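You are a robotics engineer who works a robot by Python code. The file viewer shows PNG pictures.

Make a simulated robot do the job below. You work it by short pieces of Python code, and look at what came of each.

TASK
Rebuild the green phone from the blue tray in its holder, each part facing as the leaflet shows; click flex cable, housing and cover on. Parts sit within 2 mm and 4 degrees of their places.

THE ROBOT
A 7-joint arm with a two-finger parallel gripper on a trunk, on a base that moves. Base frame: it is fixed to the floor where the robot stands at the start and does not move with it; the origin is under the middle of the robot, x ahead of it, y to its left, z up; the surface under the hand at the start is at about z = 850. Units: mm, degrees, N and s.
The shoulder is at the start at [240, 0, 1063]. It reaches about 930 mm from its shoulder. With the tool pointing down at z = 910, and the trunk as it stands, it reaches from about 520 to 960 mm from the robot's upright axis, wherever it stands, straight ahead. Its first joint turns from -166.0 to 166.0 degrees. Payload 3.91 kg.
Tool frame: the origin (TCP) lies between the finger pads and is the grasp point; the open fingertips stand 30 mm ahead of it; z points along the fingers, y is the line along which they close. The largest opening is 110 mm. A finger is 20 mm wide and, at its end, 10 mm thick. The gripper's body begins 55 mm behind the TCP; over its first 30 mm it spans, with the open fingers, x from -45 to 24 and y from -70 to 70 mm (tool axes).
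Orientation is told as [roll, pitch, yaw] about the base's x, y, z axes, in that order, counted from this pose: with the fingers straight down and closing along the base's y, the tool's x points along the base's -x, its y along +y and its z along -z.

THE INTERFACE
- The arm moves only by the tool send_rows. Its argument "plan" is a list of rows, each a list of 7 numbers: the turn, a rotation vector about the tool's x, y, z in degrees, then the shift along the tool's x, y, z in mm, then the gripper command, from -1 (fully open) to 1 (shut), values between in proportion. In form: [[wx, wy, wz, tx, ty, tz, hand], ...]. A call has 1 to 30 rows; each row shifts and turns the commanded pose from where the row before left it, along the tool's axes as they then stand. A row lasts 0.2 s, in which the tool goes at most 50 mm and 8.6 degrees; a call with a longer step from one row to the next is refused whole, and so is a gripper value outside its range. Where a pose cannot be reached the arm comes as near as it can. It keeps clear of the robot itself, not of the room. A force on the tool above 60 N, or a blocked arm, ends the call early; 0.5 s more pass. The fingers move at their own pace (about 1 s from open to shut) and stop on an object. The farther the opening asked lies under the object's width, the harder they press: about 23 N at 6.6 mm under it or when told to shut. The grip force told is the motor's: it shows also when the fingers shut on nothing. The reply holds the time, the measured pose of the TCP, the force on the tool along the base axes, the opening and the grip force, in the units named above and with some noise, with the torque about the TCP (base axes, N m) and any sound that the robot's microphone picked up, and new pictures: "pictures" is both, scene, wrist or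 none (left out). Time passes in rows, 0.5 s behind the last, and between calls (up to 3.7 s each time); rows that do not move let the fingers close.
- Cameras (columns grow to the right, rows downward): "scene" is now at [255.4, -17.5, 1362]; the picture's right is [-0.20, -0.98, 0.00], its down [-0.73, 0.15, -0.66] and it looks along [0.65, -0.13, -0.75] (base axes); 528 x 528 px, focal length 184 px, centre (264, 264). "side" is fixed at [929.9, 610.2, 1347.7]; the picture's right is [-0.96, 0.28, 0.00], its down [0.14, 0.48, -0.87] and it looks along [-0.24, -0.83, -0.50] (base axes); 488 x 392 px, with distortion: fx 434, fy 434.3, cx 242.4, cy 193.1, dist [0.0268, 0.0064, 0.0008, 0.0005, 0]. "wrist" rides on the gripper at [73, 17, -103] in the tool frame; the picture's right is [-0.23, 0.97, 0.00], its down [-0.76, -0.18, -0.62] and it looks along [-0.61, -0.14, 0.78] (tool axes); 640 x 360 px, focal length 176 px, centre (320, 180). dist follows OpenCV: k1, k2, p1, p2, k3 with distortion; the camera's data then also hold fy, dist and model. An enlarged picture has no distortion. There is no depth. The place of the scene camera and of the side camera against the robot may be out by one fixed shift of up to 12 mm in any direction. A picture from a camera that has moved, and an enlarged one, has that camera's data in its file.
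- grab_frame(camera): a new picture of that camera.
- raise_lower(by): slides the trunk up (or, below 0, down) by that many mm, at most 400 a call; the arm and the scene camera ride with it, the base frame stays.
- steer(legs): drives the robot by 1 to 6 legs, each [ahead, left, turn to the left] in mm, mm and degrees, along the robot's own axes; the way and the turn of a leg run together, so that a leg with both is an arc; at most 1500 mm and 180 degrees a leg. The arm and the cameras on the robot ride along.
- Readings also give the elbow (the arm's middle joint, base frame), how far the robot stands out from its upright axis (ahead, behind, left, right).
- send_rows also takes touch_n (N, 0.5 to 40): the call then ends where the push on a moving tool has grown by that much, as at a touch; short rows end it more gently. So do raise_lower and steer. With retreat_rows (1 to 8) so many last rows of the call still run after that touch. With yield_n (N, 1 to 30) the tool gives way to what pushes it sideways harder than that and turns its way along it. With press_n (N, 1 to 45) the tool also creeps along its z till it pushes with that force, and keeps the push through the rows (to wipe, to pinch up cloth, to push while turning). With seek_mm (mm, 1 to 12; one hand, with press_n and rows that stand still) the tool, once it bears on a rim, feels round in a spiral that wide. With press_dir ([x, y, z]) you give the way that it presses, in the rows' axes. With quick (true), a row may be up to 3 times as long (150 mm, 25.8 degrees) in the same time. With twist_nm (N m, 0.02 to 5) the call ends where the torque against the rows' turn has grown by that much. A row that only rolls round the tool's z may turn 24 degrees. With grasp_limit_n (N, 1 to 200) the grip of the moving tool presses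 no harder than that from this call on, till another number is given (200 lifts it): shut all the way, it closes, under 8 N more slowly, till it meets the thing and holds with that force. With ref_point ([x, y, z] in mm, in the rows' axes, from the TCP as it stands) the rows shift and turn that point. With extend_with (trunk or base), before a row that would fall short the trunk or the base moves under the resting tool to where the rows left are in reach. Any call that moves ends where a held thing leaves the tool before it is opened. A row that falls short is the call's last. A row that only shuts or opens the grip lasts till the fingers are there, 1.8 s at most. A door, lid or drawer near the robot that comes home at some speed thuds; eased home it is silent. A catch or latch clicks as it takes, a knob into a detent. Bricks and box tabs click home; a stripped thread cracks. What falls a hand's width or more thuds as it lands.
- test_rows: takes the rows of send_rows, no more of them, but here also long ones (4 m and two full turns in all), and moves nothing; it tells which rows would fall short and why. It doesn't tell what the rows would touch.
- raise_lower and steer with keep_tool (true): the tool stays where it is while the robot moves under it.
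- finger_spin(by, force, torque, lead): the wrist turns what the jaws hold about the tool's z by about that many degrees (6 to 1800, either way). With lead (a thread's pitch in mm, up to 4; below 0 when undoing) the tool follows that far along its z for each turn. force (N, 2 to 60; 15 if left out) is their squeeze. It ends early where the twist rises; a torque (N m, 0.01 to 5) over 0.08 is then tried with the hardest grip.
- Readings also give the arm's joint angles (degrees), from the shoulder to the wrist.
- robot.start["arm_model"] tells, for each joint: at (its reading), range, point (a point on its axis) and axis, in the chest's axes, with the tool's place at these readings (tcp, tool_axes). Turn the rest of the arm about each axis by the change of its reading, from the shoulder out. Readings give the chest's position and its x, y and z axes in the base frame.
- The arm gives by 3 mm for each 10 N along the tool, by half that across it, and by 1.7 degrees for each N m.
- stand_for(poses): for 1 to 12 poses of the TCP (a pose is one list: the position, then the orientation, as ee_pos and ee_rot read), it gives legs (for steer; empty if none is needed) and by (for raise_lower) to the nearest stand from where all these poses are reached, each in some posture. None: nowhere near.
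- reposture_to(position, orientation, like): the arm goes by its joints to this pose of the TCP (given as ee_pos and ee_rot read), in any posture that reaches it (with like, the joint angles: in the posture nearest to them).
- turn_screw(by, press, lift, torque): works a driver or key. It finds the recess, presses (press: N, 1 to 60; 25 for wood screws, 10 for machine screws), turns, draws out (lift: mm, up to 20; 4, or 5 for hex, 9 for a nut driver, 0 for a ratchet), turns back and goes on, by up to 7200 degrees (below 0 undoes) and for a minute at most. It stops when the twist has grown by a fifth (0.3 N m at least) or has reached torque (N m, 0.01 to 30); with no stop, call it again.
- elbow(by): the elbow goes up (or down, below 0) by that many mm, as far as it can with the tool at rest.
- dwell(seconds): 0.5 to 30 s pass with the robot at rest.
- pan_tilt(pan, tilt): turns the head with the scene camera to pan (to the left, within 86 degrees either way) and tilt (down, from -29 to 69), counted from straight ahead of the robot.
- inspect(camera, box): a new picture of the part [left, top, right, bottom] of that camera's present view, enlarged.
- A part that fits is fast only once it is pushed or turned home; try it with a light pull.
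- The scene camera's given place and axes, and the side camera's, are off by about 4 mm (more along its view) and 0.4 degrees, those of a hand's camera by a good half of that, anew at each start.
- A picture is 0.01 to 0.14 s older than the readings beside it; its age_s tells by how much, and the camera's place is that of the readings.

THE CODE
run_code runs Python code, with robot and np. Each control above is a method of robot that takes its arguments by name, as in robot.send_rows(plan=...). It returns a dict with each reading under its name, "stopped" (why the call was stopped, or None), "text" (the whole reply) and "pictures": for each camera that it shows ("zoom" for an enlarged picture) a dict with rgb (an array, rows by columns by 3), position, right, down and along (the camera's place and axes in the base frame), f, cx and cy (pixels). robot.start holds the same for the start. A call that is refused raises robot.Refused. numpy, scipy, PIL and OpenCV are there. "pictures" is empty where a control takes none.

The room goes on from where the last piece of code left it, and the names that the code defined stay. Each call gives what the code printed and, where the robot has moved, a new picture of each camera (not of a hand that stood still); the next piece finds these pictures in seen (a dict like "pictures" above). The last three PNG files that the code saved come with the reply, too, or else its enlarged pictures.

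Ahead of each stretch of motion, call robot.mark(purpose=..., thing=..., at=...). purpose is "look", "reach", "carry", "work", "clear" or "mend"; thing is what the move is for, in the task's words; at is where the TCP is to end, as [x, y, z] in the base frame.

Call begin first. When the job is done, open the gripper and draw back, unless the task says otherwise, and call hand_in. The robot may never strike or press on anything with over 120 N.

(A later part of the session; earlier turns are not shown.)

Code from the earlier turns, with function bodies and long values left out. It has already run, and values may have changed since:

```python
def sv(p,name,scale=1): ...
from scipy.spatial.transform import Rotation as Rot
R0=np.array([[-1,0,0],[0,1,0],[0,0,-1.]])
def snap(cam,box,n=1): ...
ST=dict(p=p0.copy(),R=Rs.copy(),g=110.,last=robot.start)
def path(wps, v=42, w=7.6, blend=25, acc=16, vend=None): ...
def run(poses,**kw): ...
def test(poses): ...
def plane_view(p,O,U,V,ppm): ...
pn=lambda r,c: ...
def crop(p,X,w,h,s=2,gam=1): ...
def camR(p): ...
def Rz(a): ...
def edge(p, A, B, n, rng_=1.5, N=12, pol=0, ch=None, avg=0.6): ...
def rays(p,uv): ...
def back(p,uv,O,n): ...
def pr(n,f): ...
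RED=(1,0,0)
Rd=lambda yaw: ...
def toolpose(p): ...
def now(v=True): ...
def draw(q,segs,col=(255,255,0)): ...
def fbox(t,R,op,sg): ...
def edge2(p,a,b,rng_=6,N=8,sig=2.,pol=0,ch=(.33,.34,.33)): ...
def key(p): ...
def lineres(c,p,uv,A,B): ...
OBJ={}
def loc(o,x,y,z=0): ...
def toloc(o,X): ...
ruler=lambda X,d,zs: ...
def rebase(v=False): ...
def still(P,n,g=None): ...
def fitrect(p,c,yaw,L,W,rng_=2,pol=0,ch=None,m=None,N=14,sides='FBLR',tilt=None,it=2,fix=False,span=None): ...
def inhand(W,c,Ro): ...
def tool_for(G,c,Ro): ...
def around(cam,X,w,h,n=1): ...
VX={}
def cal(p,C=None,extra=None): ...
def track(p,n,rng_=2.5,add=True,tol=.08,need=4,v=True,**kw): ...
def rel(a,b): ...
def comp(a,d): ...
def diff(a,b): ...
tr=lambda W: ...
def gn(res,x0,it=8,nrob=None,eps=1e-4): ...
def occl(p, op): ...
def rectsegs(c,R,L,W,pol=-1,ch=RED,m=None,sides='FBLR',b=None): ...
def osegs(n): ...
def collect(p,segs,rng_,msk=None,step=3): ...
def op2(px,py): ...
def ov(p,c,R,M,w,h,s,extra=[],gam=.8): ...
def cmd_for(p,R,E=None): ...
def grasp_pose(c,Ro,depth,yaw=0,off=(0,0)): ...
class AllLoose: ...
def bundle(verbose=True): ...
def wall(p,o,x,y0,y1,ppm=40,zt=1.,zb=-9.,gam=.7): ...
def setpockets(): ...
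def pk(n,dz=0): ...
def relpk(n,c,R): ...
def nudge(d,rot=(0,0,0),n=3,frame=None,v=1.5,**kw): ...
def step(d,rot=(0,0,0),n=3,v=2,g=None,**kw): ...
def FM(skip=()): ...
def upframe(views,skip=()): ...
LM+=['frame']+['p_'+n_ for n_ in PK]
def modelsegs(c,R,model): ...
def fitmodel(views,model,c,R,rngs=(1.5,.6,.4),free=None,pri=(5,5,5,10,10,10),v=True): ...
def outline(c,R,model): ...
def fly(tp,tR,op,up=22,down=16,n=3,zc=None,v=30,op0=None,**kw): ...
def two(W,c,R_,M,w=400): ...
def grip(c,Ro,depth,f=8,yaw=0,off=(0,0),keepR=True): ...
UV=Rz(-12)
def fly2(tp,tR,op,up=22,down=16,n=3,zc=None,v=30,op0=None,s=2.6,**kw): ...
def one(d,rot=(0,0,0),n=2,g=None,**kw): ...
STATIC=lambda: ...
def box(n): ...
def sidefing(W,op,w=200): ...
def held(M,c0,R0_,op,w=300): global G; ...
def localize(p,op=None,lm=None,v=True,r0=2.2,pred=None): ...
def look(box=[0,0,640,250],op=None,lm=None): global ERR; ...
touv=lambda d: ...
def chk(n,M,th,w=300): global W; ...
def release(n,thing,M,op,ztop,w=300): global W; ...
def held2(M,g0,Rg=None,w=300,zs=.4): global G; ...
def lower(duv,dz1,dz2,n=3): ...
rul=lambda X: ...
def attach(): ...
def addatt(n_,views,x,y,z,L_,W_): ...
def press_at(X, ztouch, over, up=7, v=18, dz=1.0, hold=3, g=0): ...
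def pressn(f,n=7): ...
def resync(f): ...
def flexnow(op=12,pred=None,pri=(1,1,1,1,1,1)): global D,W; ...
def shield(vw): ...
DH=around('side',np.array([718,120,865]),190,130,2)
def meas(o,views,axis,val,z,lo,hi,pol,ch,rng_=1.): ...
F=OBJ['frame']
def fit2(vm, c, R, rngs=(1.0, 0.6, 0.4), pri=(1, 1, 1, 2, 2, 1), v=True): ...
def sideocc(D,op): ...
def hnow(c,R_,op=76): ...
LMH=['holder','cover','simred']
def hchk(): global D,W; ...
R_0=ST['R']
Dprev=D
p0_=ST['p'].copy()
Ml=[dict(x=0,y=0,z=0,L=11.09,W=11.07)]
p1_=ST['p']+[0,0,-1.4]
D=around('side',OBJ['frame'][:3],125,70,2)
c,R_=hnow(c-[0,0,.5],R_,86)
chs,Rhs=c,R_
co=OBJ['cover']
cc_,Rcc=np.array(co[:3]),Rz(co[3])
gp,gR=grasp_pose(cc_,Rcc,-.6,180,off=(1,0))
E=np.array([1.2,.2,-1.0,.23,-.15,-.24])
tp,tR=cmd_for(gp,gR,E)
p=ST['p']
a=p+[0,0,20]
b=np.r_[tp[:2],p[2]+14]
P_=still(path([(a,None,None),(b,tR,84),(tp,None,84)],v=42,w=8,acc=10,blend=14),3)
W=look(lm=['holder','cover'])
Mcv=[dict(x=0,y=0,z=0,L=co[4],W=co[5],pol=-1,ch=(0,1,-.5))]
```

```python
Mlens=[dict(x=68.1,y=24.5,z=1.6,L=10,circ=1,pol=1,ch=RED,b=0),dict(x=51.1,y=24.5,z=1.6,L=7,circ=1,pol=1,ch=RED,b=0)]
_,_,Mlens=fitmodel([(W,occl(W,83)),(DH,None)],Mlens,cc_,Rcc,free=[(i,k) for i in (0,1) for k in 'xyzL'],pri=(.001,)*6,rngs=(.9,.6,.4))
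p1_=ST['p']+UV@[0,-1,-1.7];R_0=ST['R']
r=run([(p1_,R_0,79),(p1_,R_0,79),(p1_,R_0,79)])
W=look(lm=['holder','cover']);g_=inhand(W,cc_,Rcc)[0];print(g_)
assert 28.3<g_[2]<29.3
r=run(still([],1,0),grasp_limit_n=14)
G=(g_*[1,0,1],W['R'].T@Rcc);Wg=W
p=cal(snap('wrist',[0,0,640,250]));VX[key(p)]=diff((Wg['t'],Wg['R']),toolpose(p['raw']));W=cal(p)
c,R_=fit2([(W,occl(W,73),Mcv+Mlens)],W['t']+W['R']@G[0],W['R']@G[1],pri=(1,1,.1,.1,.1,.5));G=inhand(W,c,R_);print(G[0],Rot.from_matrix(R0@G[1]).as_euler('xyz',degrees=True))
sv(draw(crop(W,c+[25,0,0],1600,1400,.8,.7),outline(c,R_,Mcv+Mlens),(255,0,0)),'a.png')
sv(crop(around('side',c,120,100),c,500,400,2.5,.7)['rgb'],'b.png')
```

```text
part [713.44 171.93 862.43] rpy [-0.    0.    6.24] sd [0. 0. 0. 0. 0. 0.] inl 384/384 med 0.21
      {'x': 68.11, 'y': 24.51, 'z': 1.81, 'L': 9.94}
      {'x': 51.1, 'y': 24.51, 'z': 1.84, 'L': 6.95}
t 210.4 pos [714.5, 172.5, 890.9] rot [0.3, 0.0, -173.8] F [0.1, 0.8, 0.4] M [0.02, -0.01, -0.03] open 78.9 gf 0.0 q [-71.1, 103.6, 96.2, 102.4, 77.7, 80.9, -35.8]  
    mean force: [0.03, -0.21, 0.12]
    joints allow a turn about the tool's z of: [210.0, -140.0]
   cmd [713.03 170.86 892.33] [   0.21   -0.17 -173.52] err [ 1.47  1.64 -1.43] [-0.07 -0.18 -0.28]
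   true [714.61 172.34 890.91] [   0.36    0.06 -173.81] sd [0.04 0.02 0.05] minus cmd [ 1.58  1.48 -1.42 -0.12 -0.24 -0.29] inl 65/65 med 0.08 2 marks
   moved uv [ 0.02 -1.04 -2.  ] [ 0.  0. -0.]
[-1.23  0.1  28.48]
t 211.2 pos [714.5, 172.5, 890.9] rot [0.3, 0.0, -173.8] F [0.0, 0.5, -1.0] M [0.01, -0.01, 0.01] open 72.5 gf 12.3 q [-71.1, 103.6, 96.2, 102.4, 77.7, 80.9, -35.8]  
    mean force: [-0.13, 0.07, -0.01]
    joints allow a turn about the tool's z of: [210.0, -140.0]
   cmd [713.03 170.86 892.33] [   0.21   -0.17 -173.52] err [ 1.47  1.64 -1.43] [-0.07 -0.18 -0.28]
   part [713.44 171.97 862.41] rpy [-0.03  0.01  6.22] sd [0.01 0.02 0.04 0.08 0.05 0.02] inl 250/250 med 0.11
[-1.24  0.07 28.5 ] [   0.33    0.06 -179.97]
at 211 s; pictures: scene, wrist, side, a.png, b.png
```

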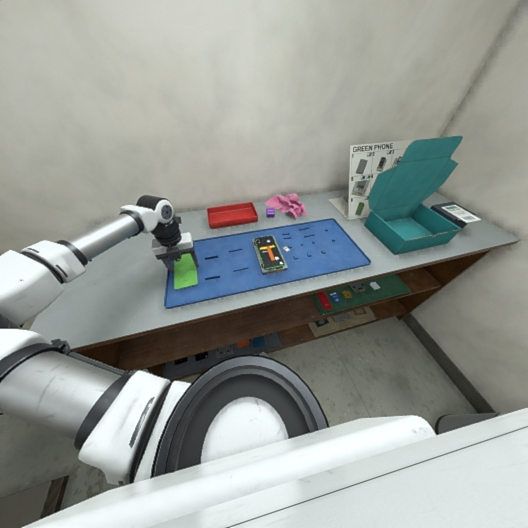

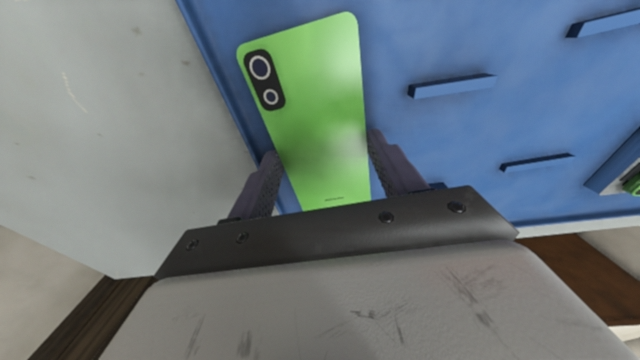

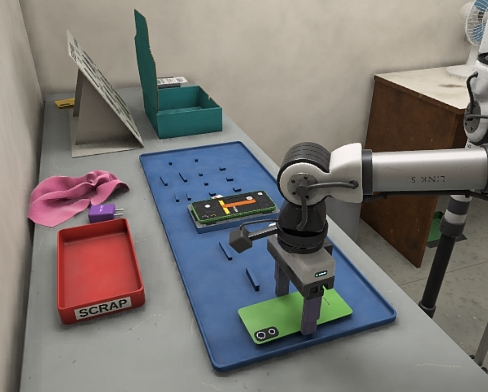

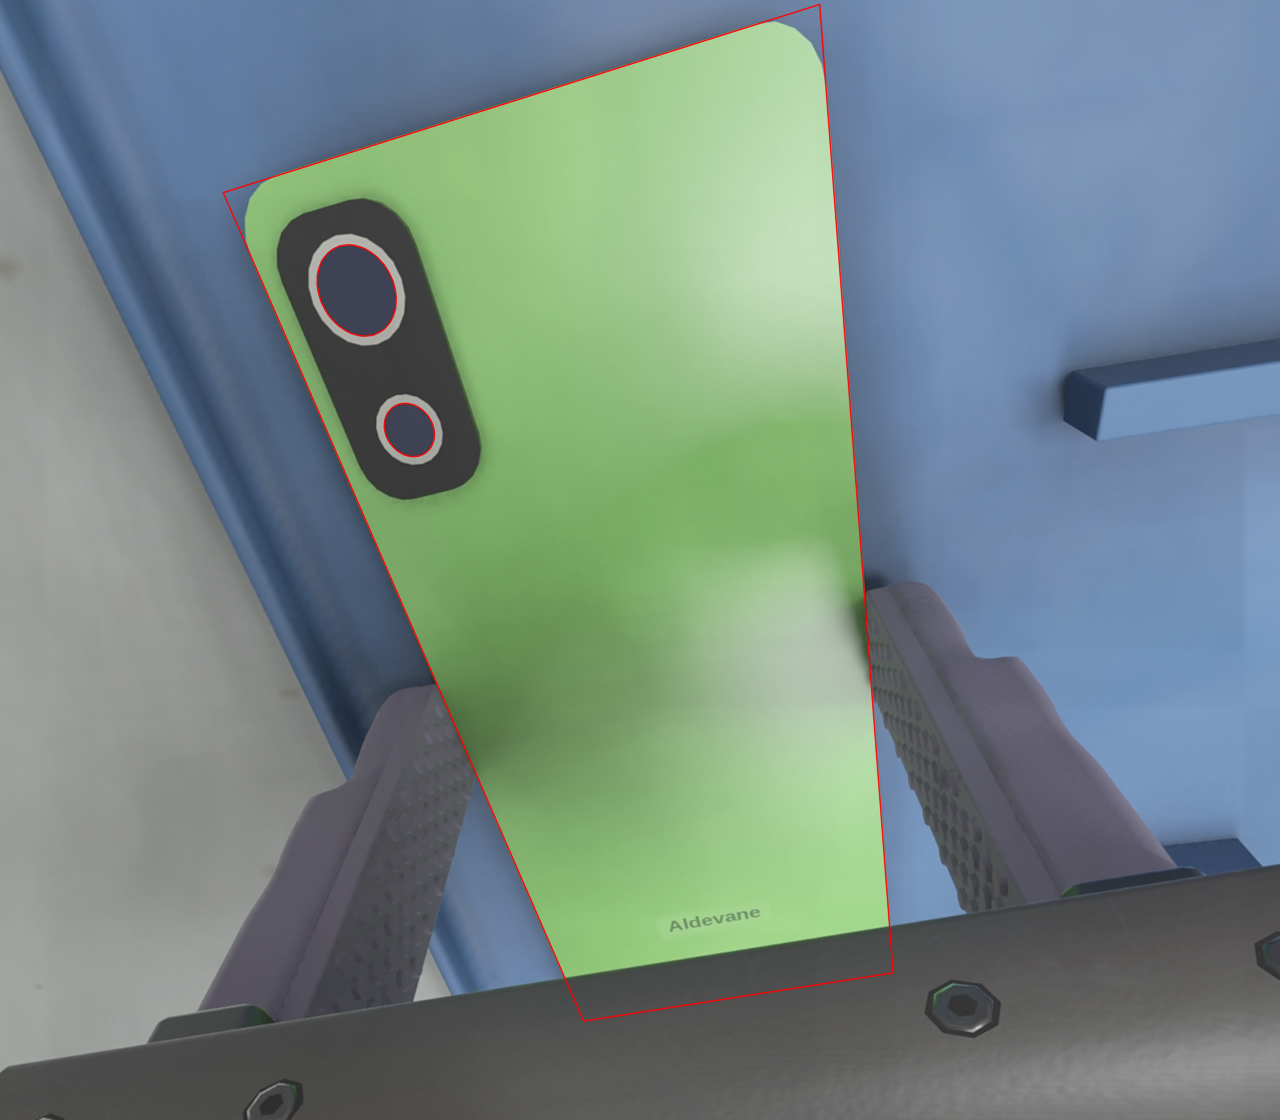

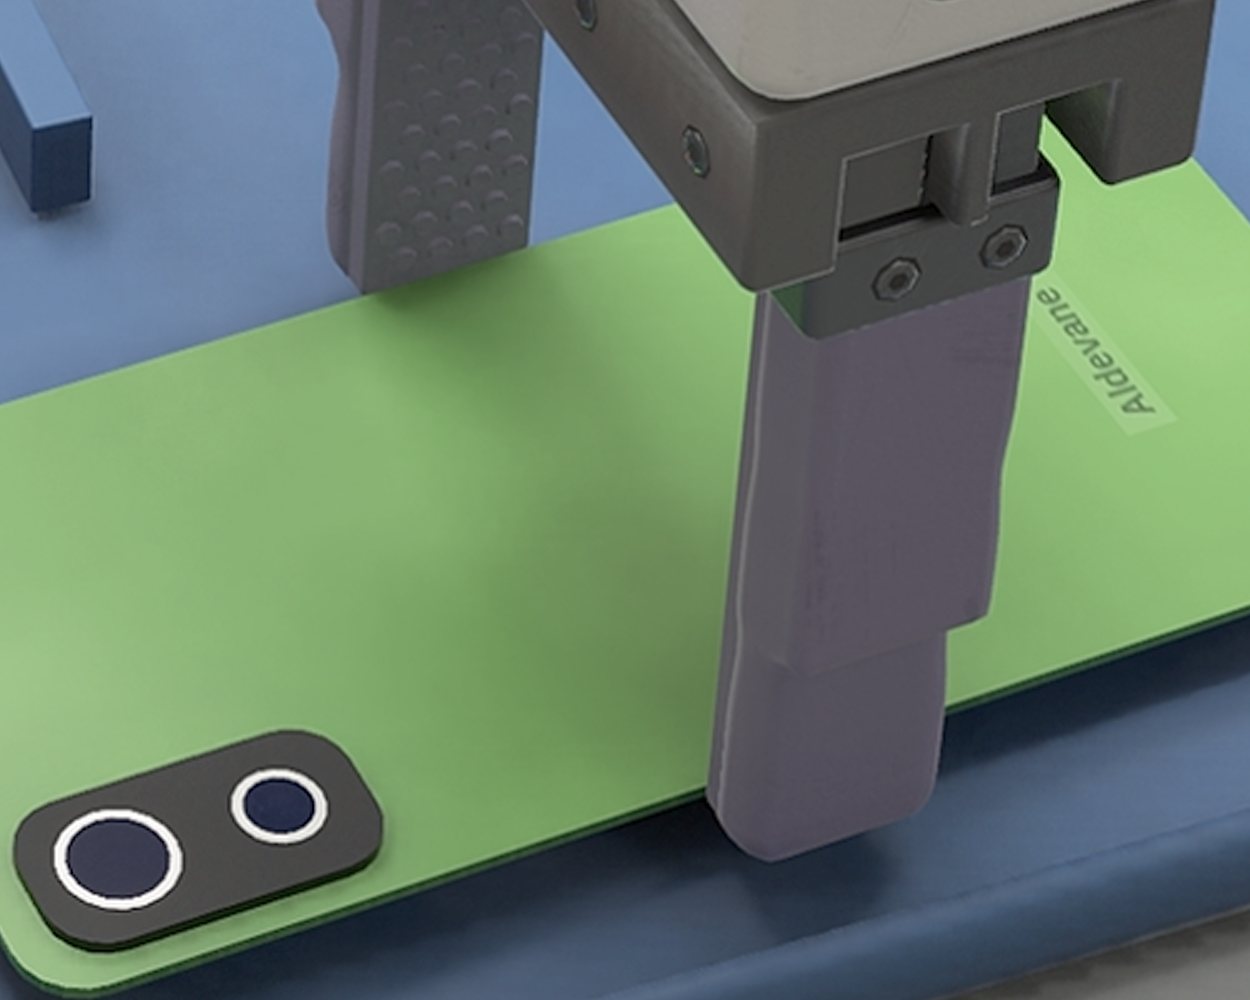

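```python
LM.remove('cover');LMH=['holder','simred']
tg,tgR=tool_for(G,chs+[0,0,6.6],Rz(3.39))
E=np.array([.8,1.1,-1.2,-.15,.1,-.15]);tp,tR=cmd_for(tg,tgR,E)
robot.mark(purpose='carry',thing='cover',at=(tg-[0,0,3.3]).tolist())
p=ST['p'];zc=tp[2]+12
P_=still(path([(np.r_[p[:2],zc-6],None,0),(np.r_[tp[:2],zc],tR,0),(tp,None,0)],v=40,acc=9,blend=14),3)
r=run(P_);ERR=E.copy();print(r['opening'])
HS=np.r_[chs,3.39]
def cchk(pred=None,op=73,pri=(.5,.5,.3,.3,.3,.1)):
    global W,D
    W=look(lm=LMH);D=around('side',OBJ['frame'][:3],125,70,2)
    rep=lambda t,c,R_: print('  ',t,toloc(HS,c),Rot.from_matrix(Rz(HS[3]).T@R_).as_euler('xyz',degrees=True),'to go uv',(HS[:3]-c)@UV)
    c,R_=(W['t']+W['R']@G[0],W['R']@G[1]) if pred is None else pred;rep('by hand',c,R_)
    c,R_=fit2([(W,occl(W,op),Mlens),(D,sideocc(D,op),Mlens)],c,R_,pri=pri);rep('by lenses',c,R_)
    sv(crop(D,F[:3],640,300,2.5,.9)['rgb'],'b.png');sv(crop(W,c+[35,0,0],1200,1300,1.1,1.)['rgb'],'a.png')
    return c,R_
c,R_=cchk()
```

```text
t 214.7 pos [728.7, -131.6, 912.5] rot [0.2, 0.3, -176.5] F [0.2, 1.1, 0.1] M [0.02, -0.02, -0.03] open 72.5 gf 12.1 q [-36.0, 106.8, 95.9, 102.1, 74.9, 80.8, -67.4]  
    mean force: [0.3, 0.2, -0.58]
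    joints allow a turn about the tool's z of: [240.0, -110.0]
   cmd [ 727.78 -132.88  913.15] [   0.18    0.17 -176.49] err [ 0.92  1.28 -0.65] [-0.01 -0.13 -0.01]
72.5
   true [ 728.75 -131.78  912.36] [   0.31    0.26 -176.58] sd [0.06 0.07 0.06] minus cmd [ 0.97  1.1  -0.79 -0.12 -0.1  -0.09] inl 68/68 med 0.16 2 marks
   by hand [ 0.27 -0.    7.  ] [ 0.02 -0.2   0.06] to go uv [-0.26 -0.07 -7.  ]
   part [ 727.67 -132.08  883.77] rpy [ 0.04 -0.27  3.46] sd [0.02 0.05 0.12 0.18 0.09 0.04] inl 366/366 med 0.18
   by lenses [ 0.28 -0.01  6.92] [ 0.04 -0.27  0.07] to go uv [-0.28 -0.06 -6.92]
at 215 s; pictures: scene, wrist, side, b.png, a.png
```

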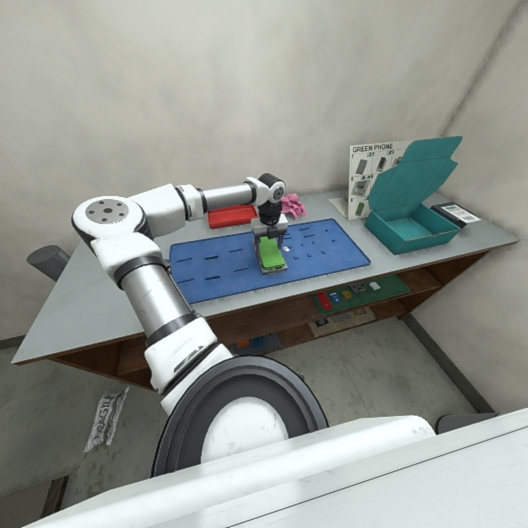

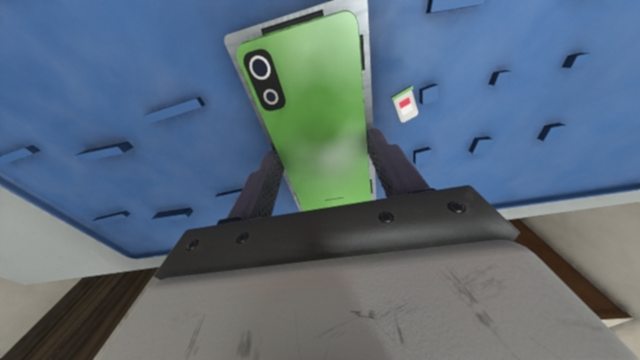

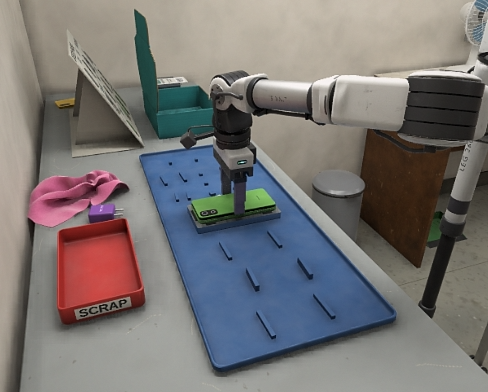

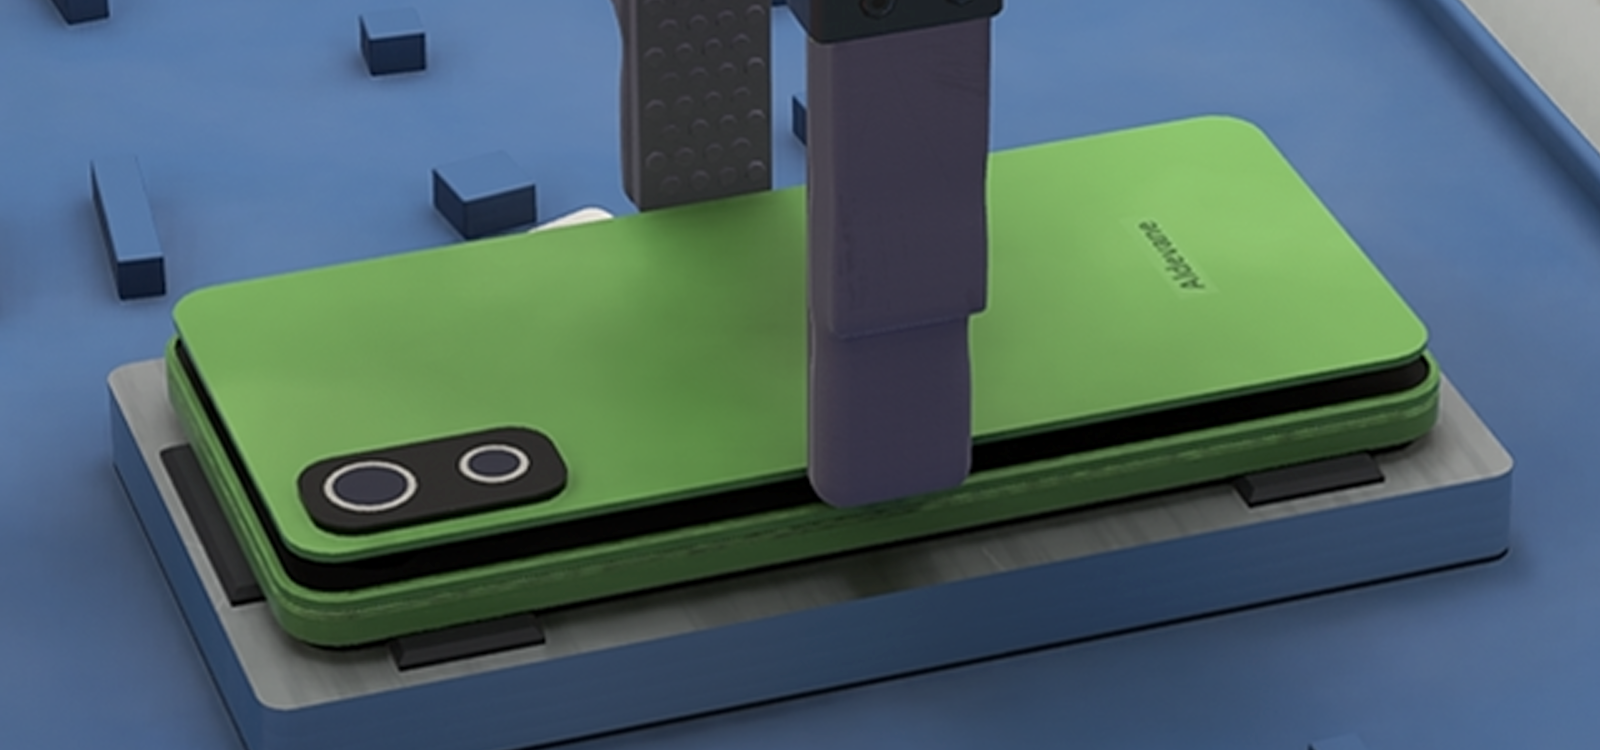

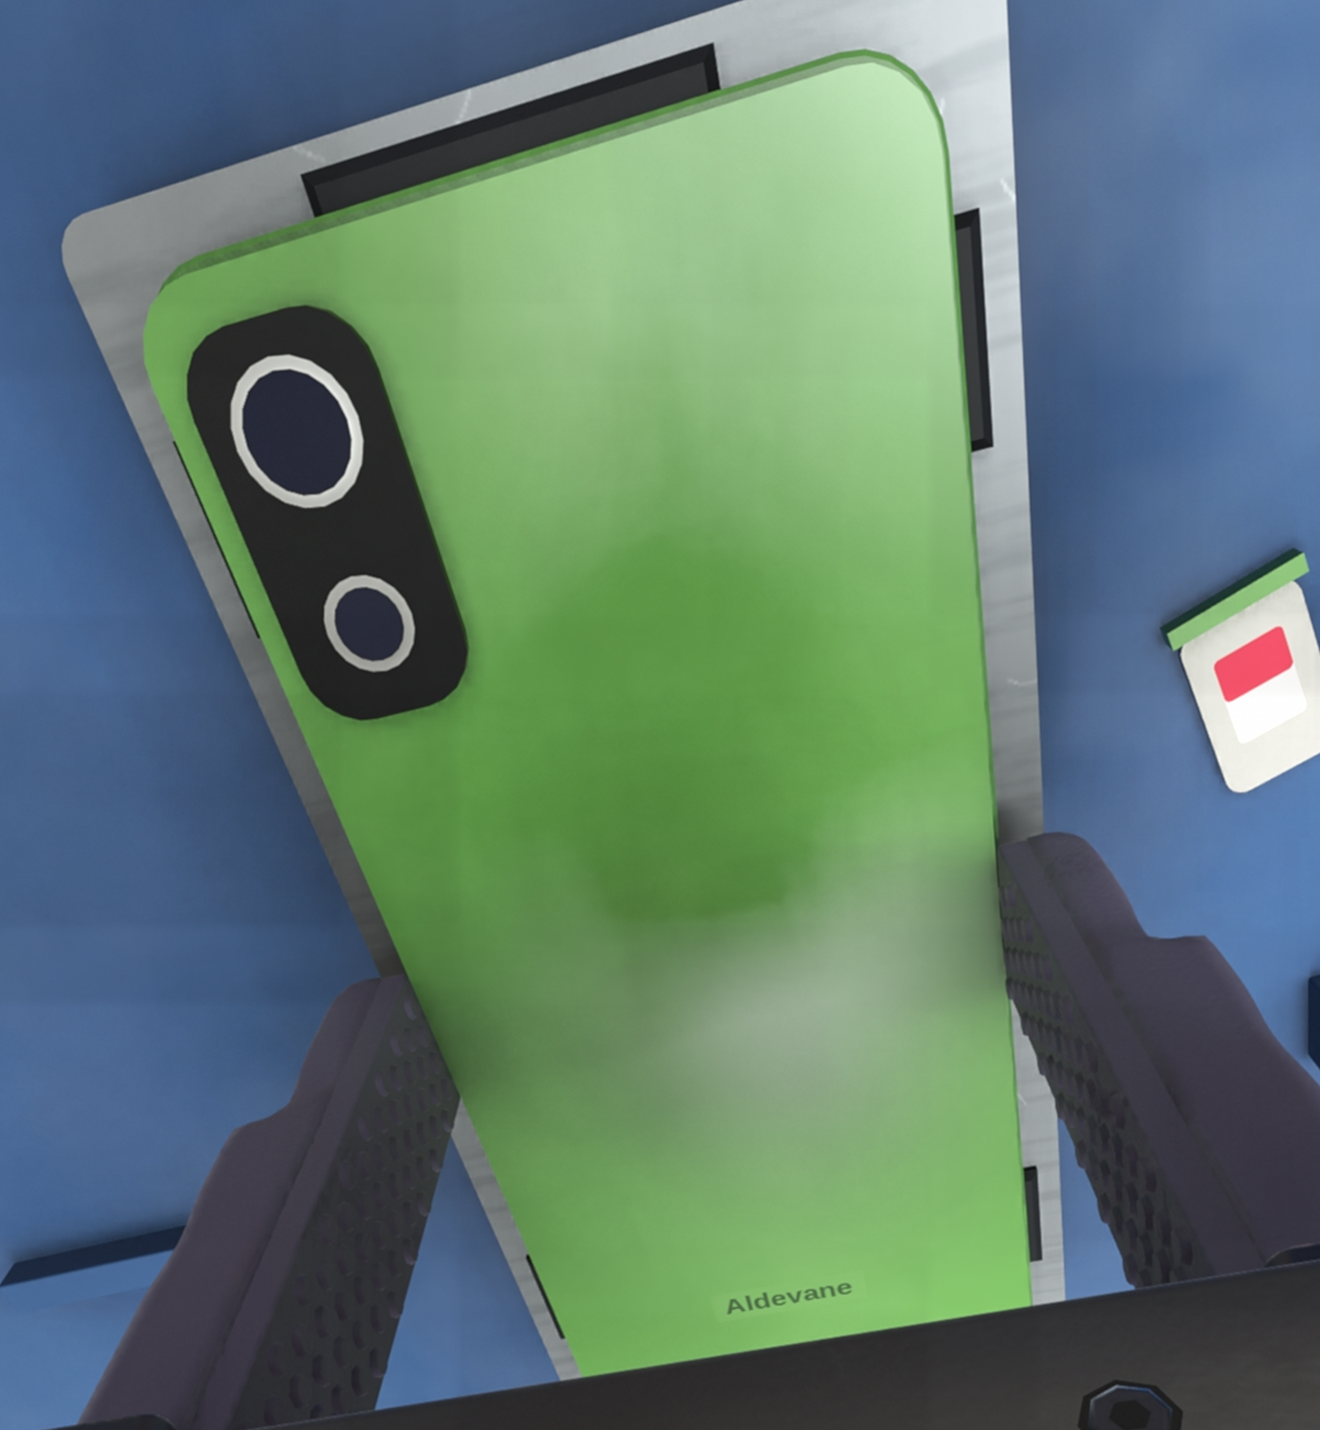

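```python
R_0=ST['R'];p0_=ST['p'].copy()
r=run(still([(p0_-[0,0,2],R_0,0),(p0_-[0,0,3.6],R_0,0)],2))
c,R_=cchk()
```

```text
t 215.6 pos [727.9, -131.6, 908.8] rot [0.1, 0.3, -176.5] F [-0.2, -0.1, 0.2] M [-0.03, -0.02, -0.02] open 72.5 gf 11.7 q [-36.0, 106.5, 96.2, 102.1, 75.2, 80.5, -67.5]  
    mean force: [0.41, 0.11, -0.23]
    joints allow a turn about the tool's z of: [240.0, -110.0]
   cmd [ 727.78 -132.88  909.55] [   0.18    0.17 -176.49] err [ 0.12  1.28 -0.75] [ 0.09 -0.12 -0.01]
   true [ 728.78 -131.72  908.64] [   0.31    0.22 -176.57] sd [0.06 0.06 0.06] minus cmd [ 1.    1.15 -0.91 -0.12 -0.05 -0.09] inl 65/65 med 0.15 2 marks
   moved uv [ 0.02  0.06 -3.72] [-0.01  0.04  0.  ]
   by hand [0.28 0.05 3.28] [ 0.02 -0.16  0.07] to go uv [-0.26 -0.12 -3.28]
   part [ 727.68 -132.01  880.  ] rpy [ 0.12 -0.28  3.45] sd [0.02 0.05 0.11 0.18 0.09 0.04] inl 384/384 med 0.20
   by lenses [0.3  0.05 3.15] [ 0.12 -0.28  0.06] to go uv [-0.27 -0.13 -3.15]
at 216 s; pictures: scene, wrist, side, b.png, a.png
```

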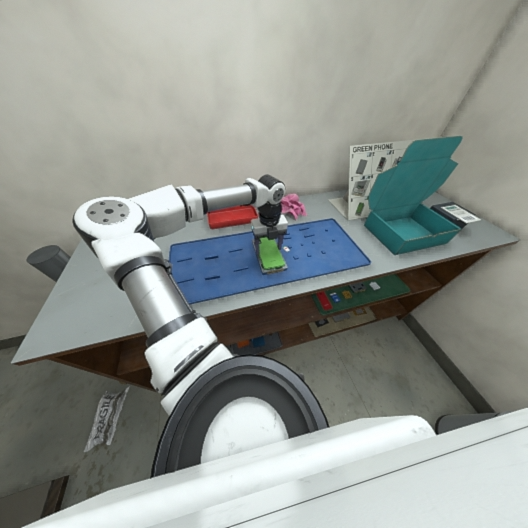

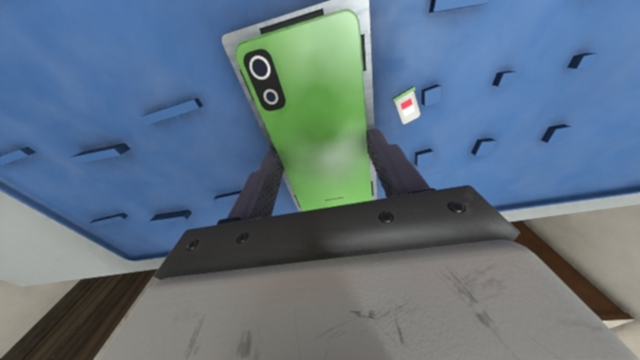

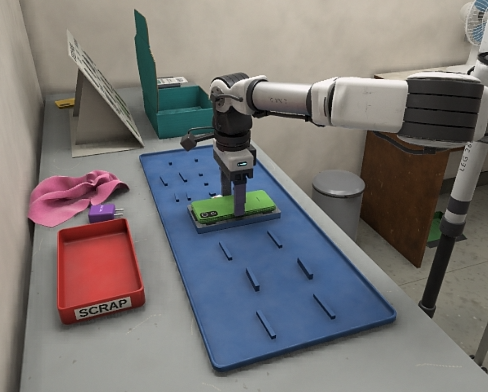

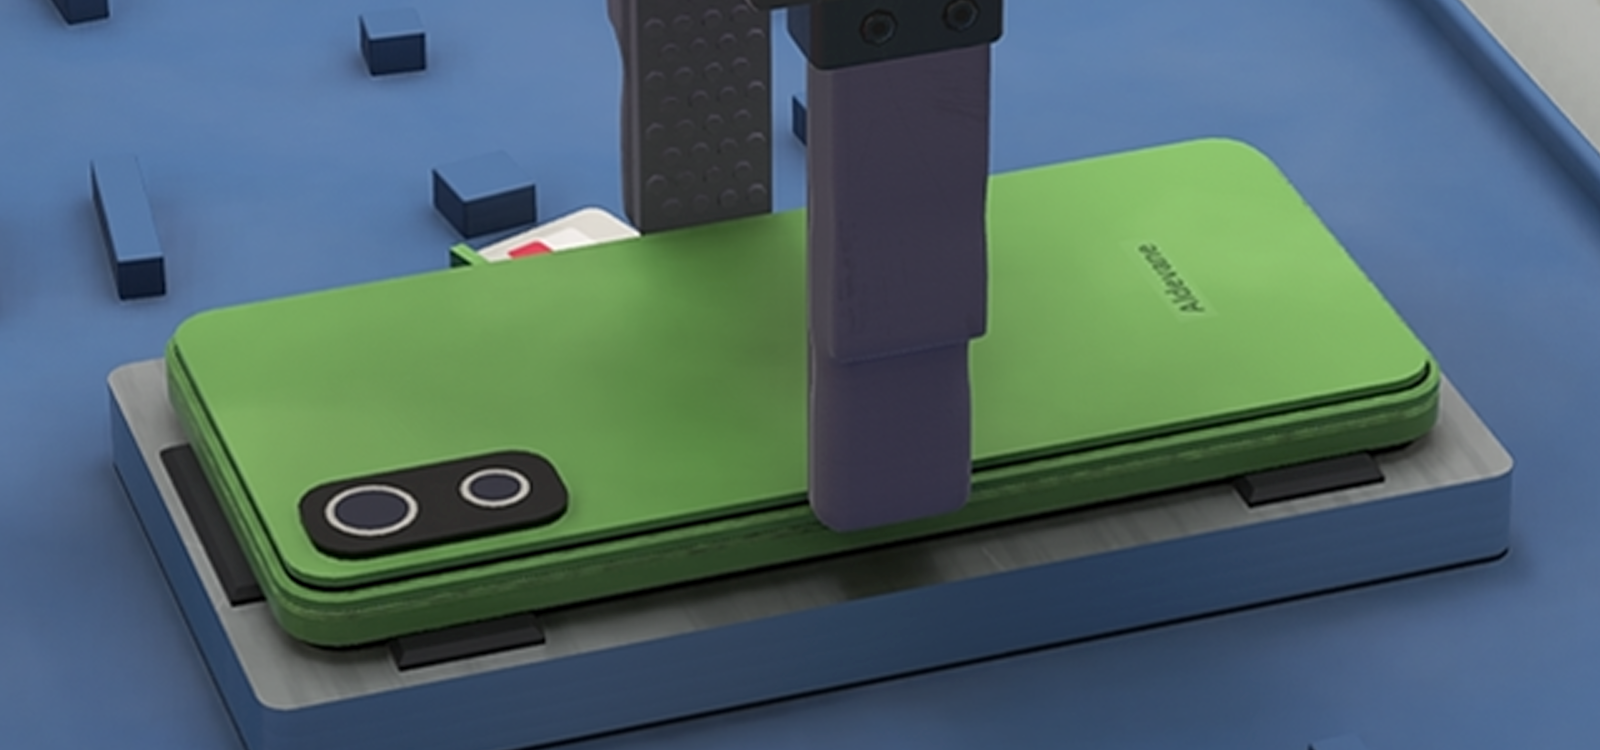

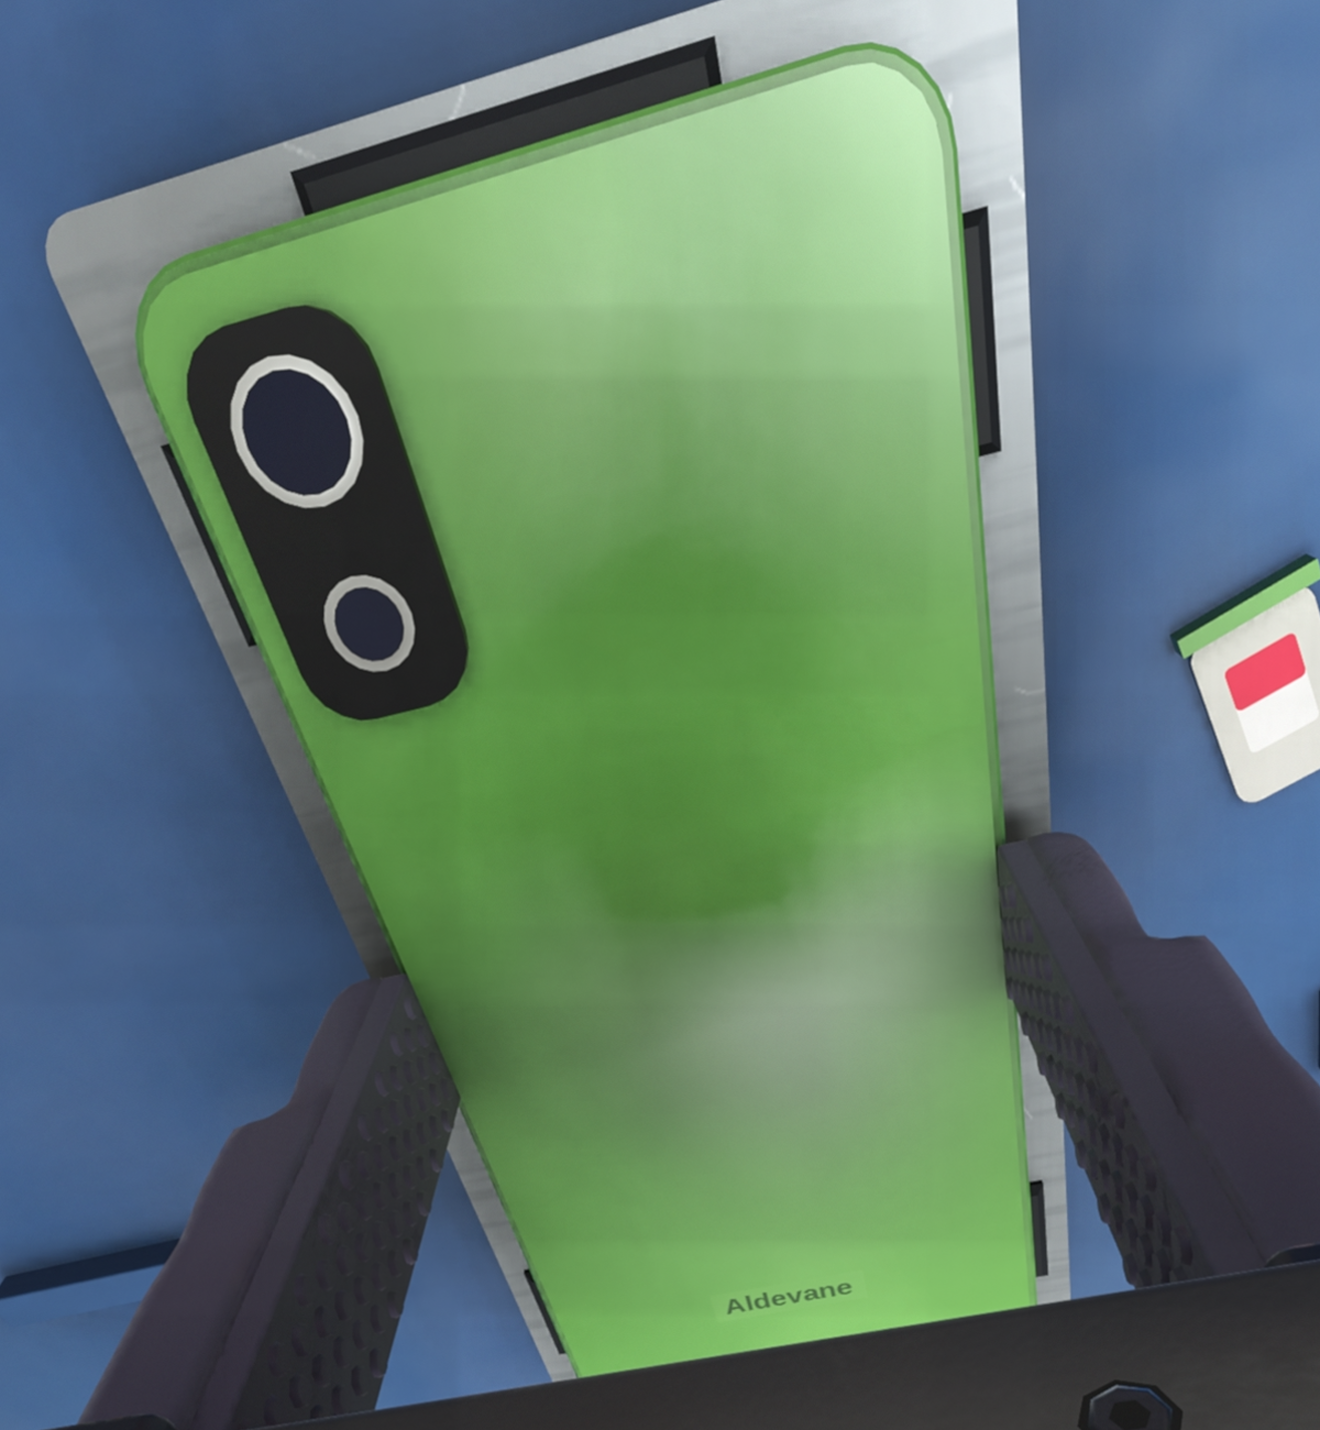

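```python
robot.mark(purpose='work',thing='cover',at=[728.8,-131.7,908])
p0_=ST['p'].copy()
r=run([(p0_,R_0,78),(p0_+[0,0,2],R_0,78),(p0_+[0,0,4],R_0,78),(p0_+[0,0,4],R_0,78),(p0_+[0,0,4],R_0,22)])
c,R_=cchk((c-[0,0,1.2],R_),22,pri=(1,1,1,.5,.5,.3))
```

```text
t 219.0 pos [728.2, -130.7, 912.6] rot [0.2, 0.3, -176.5] F [0.4, 0.5, 0.5] M [-0.01, -0.03, 0.0] open 24.1 gf 0.0 q [-36.1, 106.8, 95.9, 102.2, 74.9, 80.7, -67.5]  
    mean force: [-0.06, 0.04, 0.02]
    joints allow a turn about the tool's z of: [240.0, -110.0]
   cmd [ 727.78 -132.88  913.55] [   0.18    0.17 -176.49] err [ 0.42  2.18 -0.95] [-0.01 -0.13 -0.01]
   true [ 728.01 -131.66  912.3 ] [   0.36    0.29 -176.58] sd [0.07 0.06 0.05] minus cmd [ 0.23  1.21 -1.26 -0.16 -0.13 -0.1 ] inl 75/75 med 0.13 2 marks
   moved uv [-0.77 -0.1   3.65] [-0.03 -0.08 -0.01]
   by hand [0.3  0.05 1.95] [ 0.12 -0.28  0.06] to go uv [-0.27 -0.13 -1.95]
   part [ 727.67 -132.01  879.3 ] rpy [-0.06 -0.11  3.42] sd [0.02 0.05 0.14 0.22 0.1  0.05] inl 372/372 med 0.22
   by lenses [0.28 0.05 2.44] [-0.06 -0.11  0.03] to go uv [-0.26 -0.13 -2.44]
at 219 s; pictures: scene, wrist, side, b.png, a.png
```

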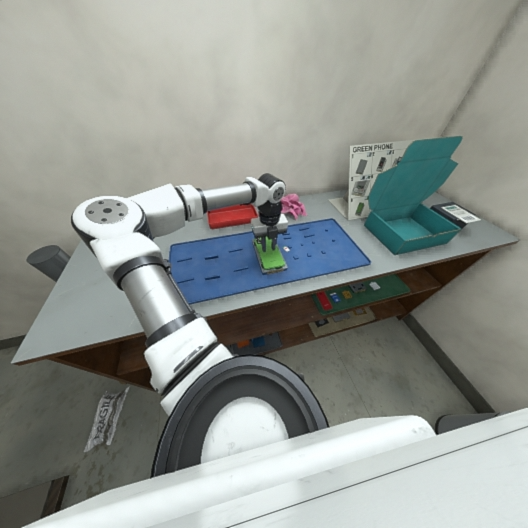

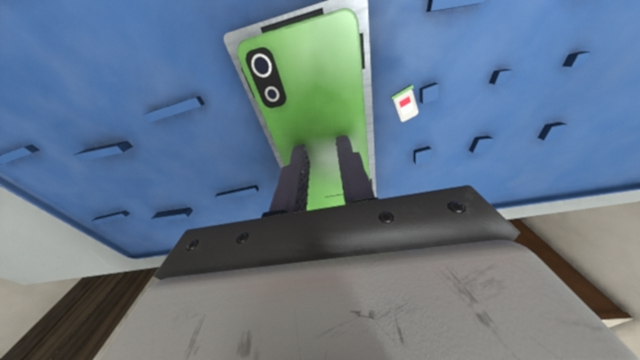

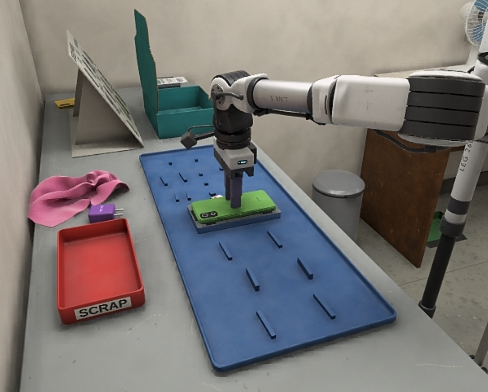

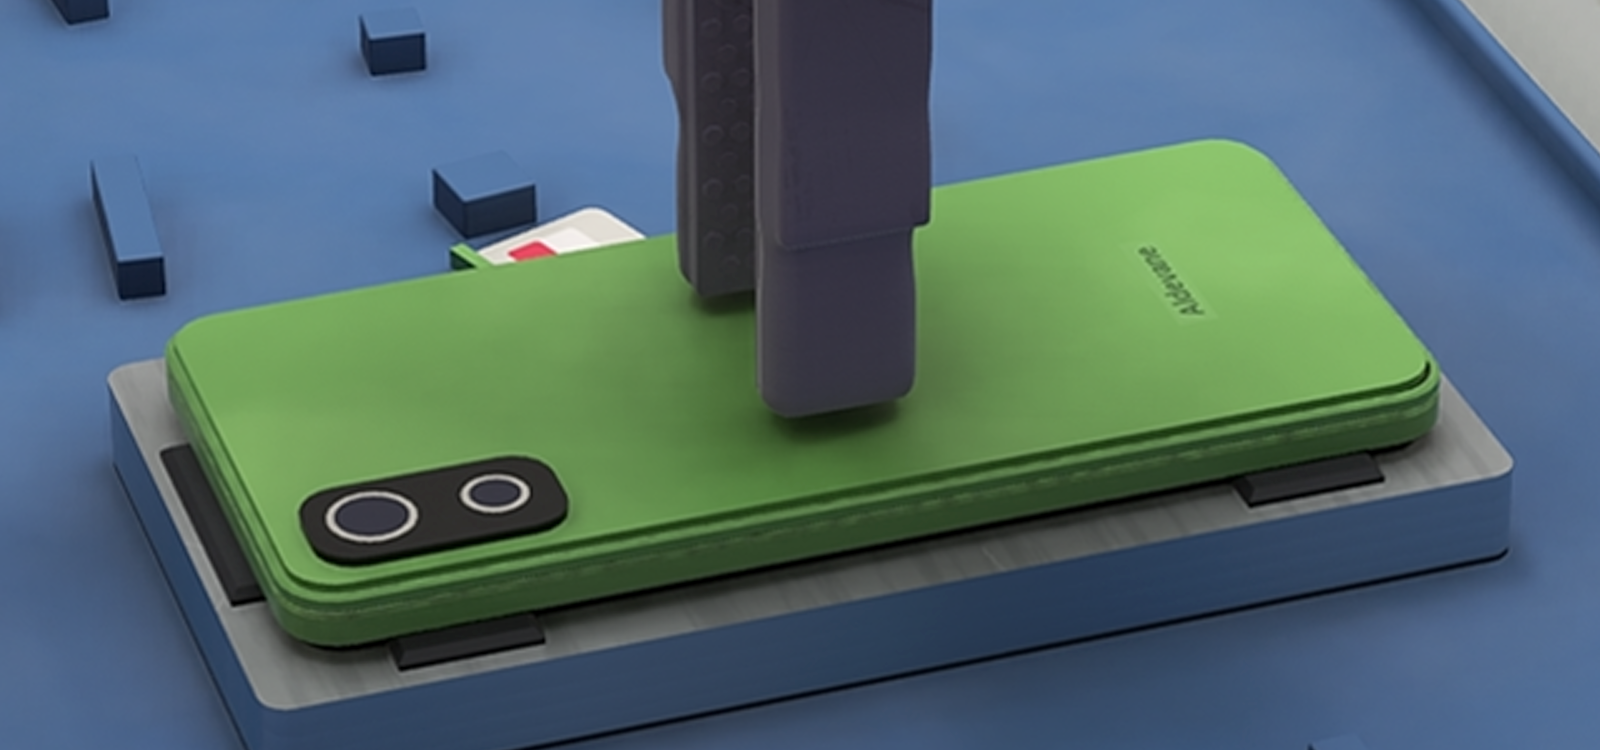

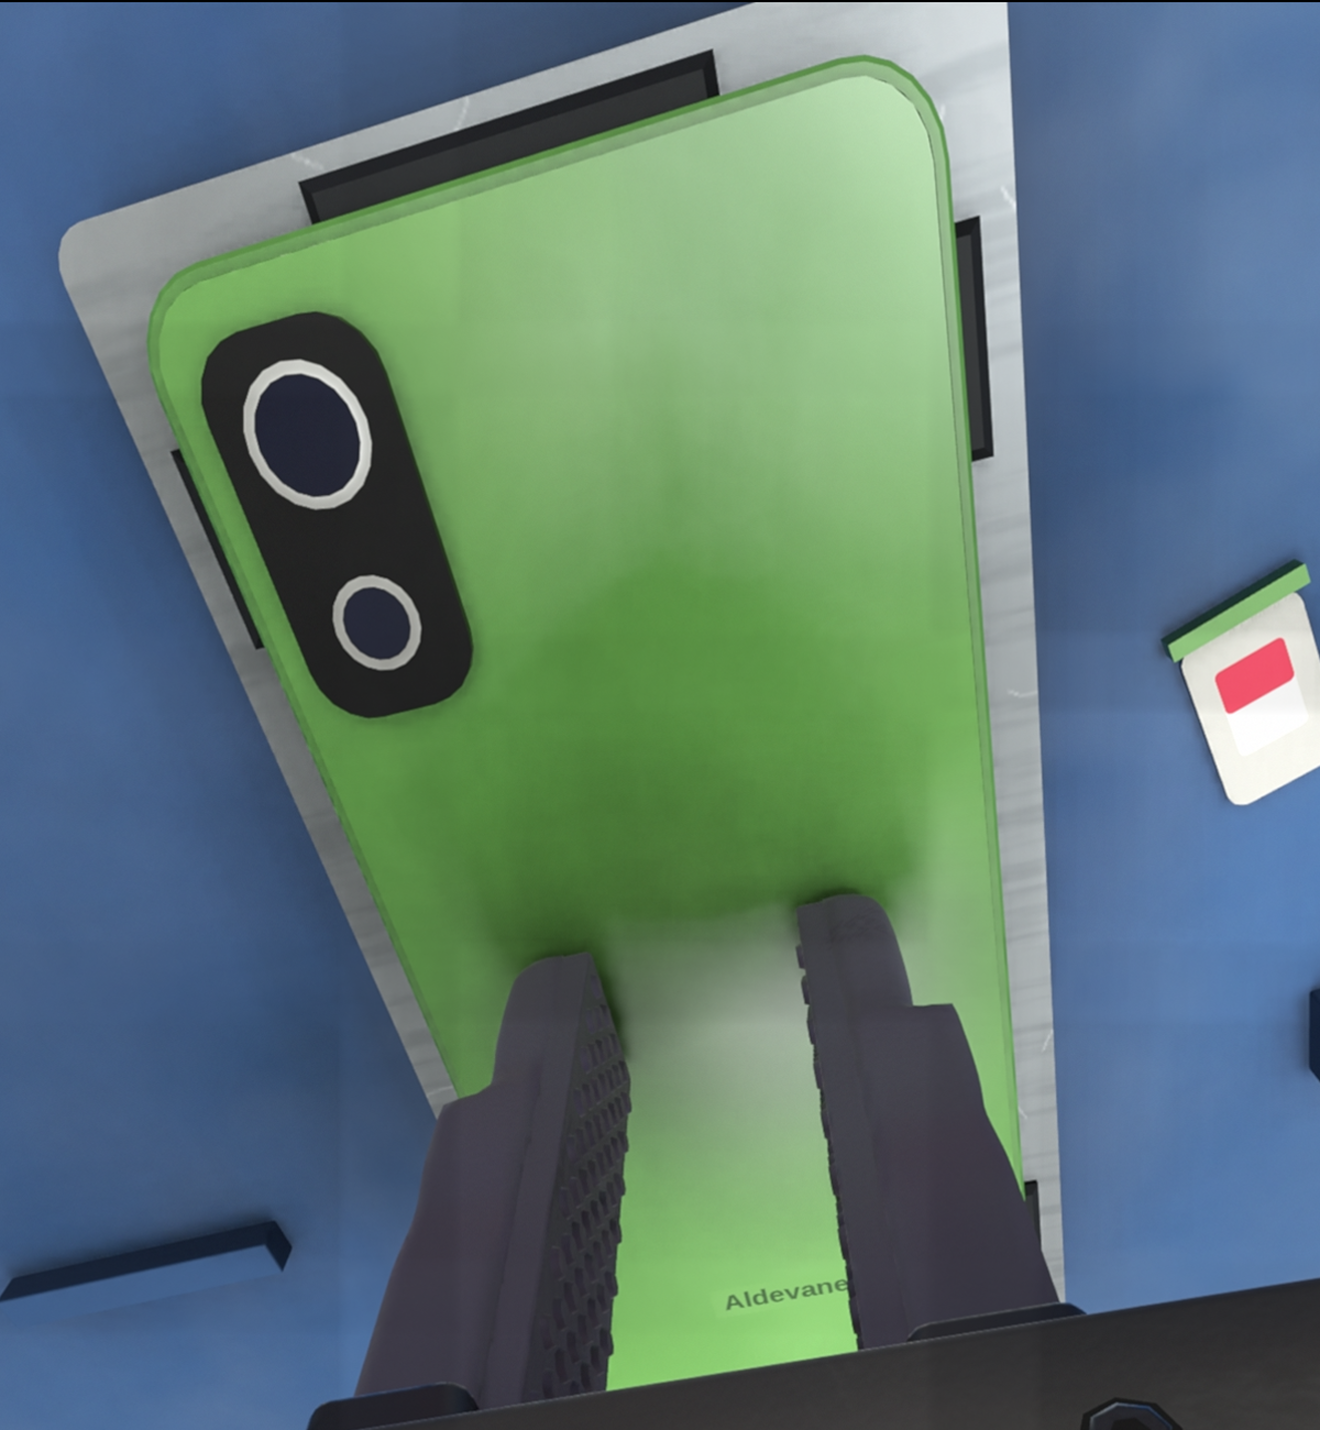

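```python
p0_=ST['p'].copy()
r=run(still([(p0_-[0,0,dz],R_0,22) for dz in (2.5,4.5,7,10,12.5)],3))
c,R_=cchk((c-[0,0,1.2],R_),22,pri=(1,1,1,.5,.5,.3))
```

```text
t 220.7 pos [728.1, -130.7, 907.2] rot [0.0, 0.5, -176.7] F [-1.7, 3.4, 16.6] M [0.08, 0.1, -0.01] open 21.4 gf 0.2 q [-35.9, 106.4, 96.4, 102.1, 75.4, 80.4, -67.5]  
    mean force: [-1.93, 2.23, 16.95]
    joints allow a turn about the tool's z of: [240.0, -110.0]
    heard: snap
   cmd [ 727.78 -132.88  901.05] [   0.18    0.17 -176.49] err [0.32 2.18 6.15] [ 0.2  -0.32 -0.21]
   true [ 727.82 -131.47  907.8 ] [   0.28    0.42 -176.59] sd [0.07 0.06 0.05] minus cmd [ 0.04  1.41  6.75 -0.08 -0.25 -0.1 ] inl 75/75 med 0.16 2 marks
   moved uv [-0.22  0.15 -4.49] [ 0.1  -0.11 -0.  ]
   by hand [0.28 0.05 1.24] [-0.06 -0.11  0.03] to go uv [-0.26 -0.13 -1.24]
   part [ 727.45 -131.97  877.94] rpy [-0.08 -0.15  3.48] sd [0.02 0.05 0.13 0.21 0.1  0.05] inl 378/378 med 0.24
   by lenses [0.07 0.11 1.09] [-0.08 -0.15  0.09] to go uv [-0.04 -0.13 -1.09]
at 221 s; pictures: scene, wrist, side, b.png, a.png
```

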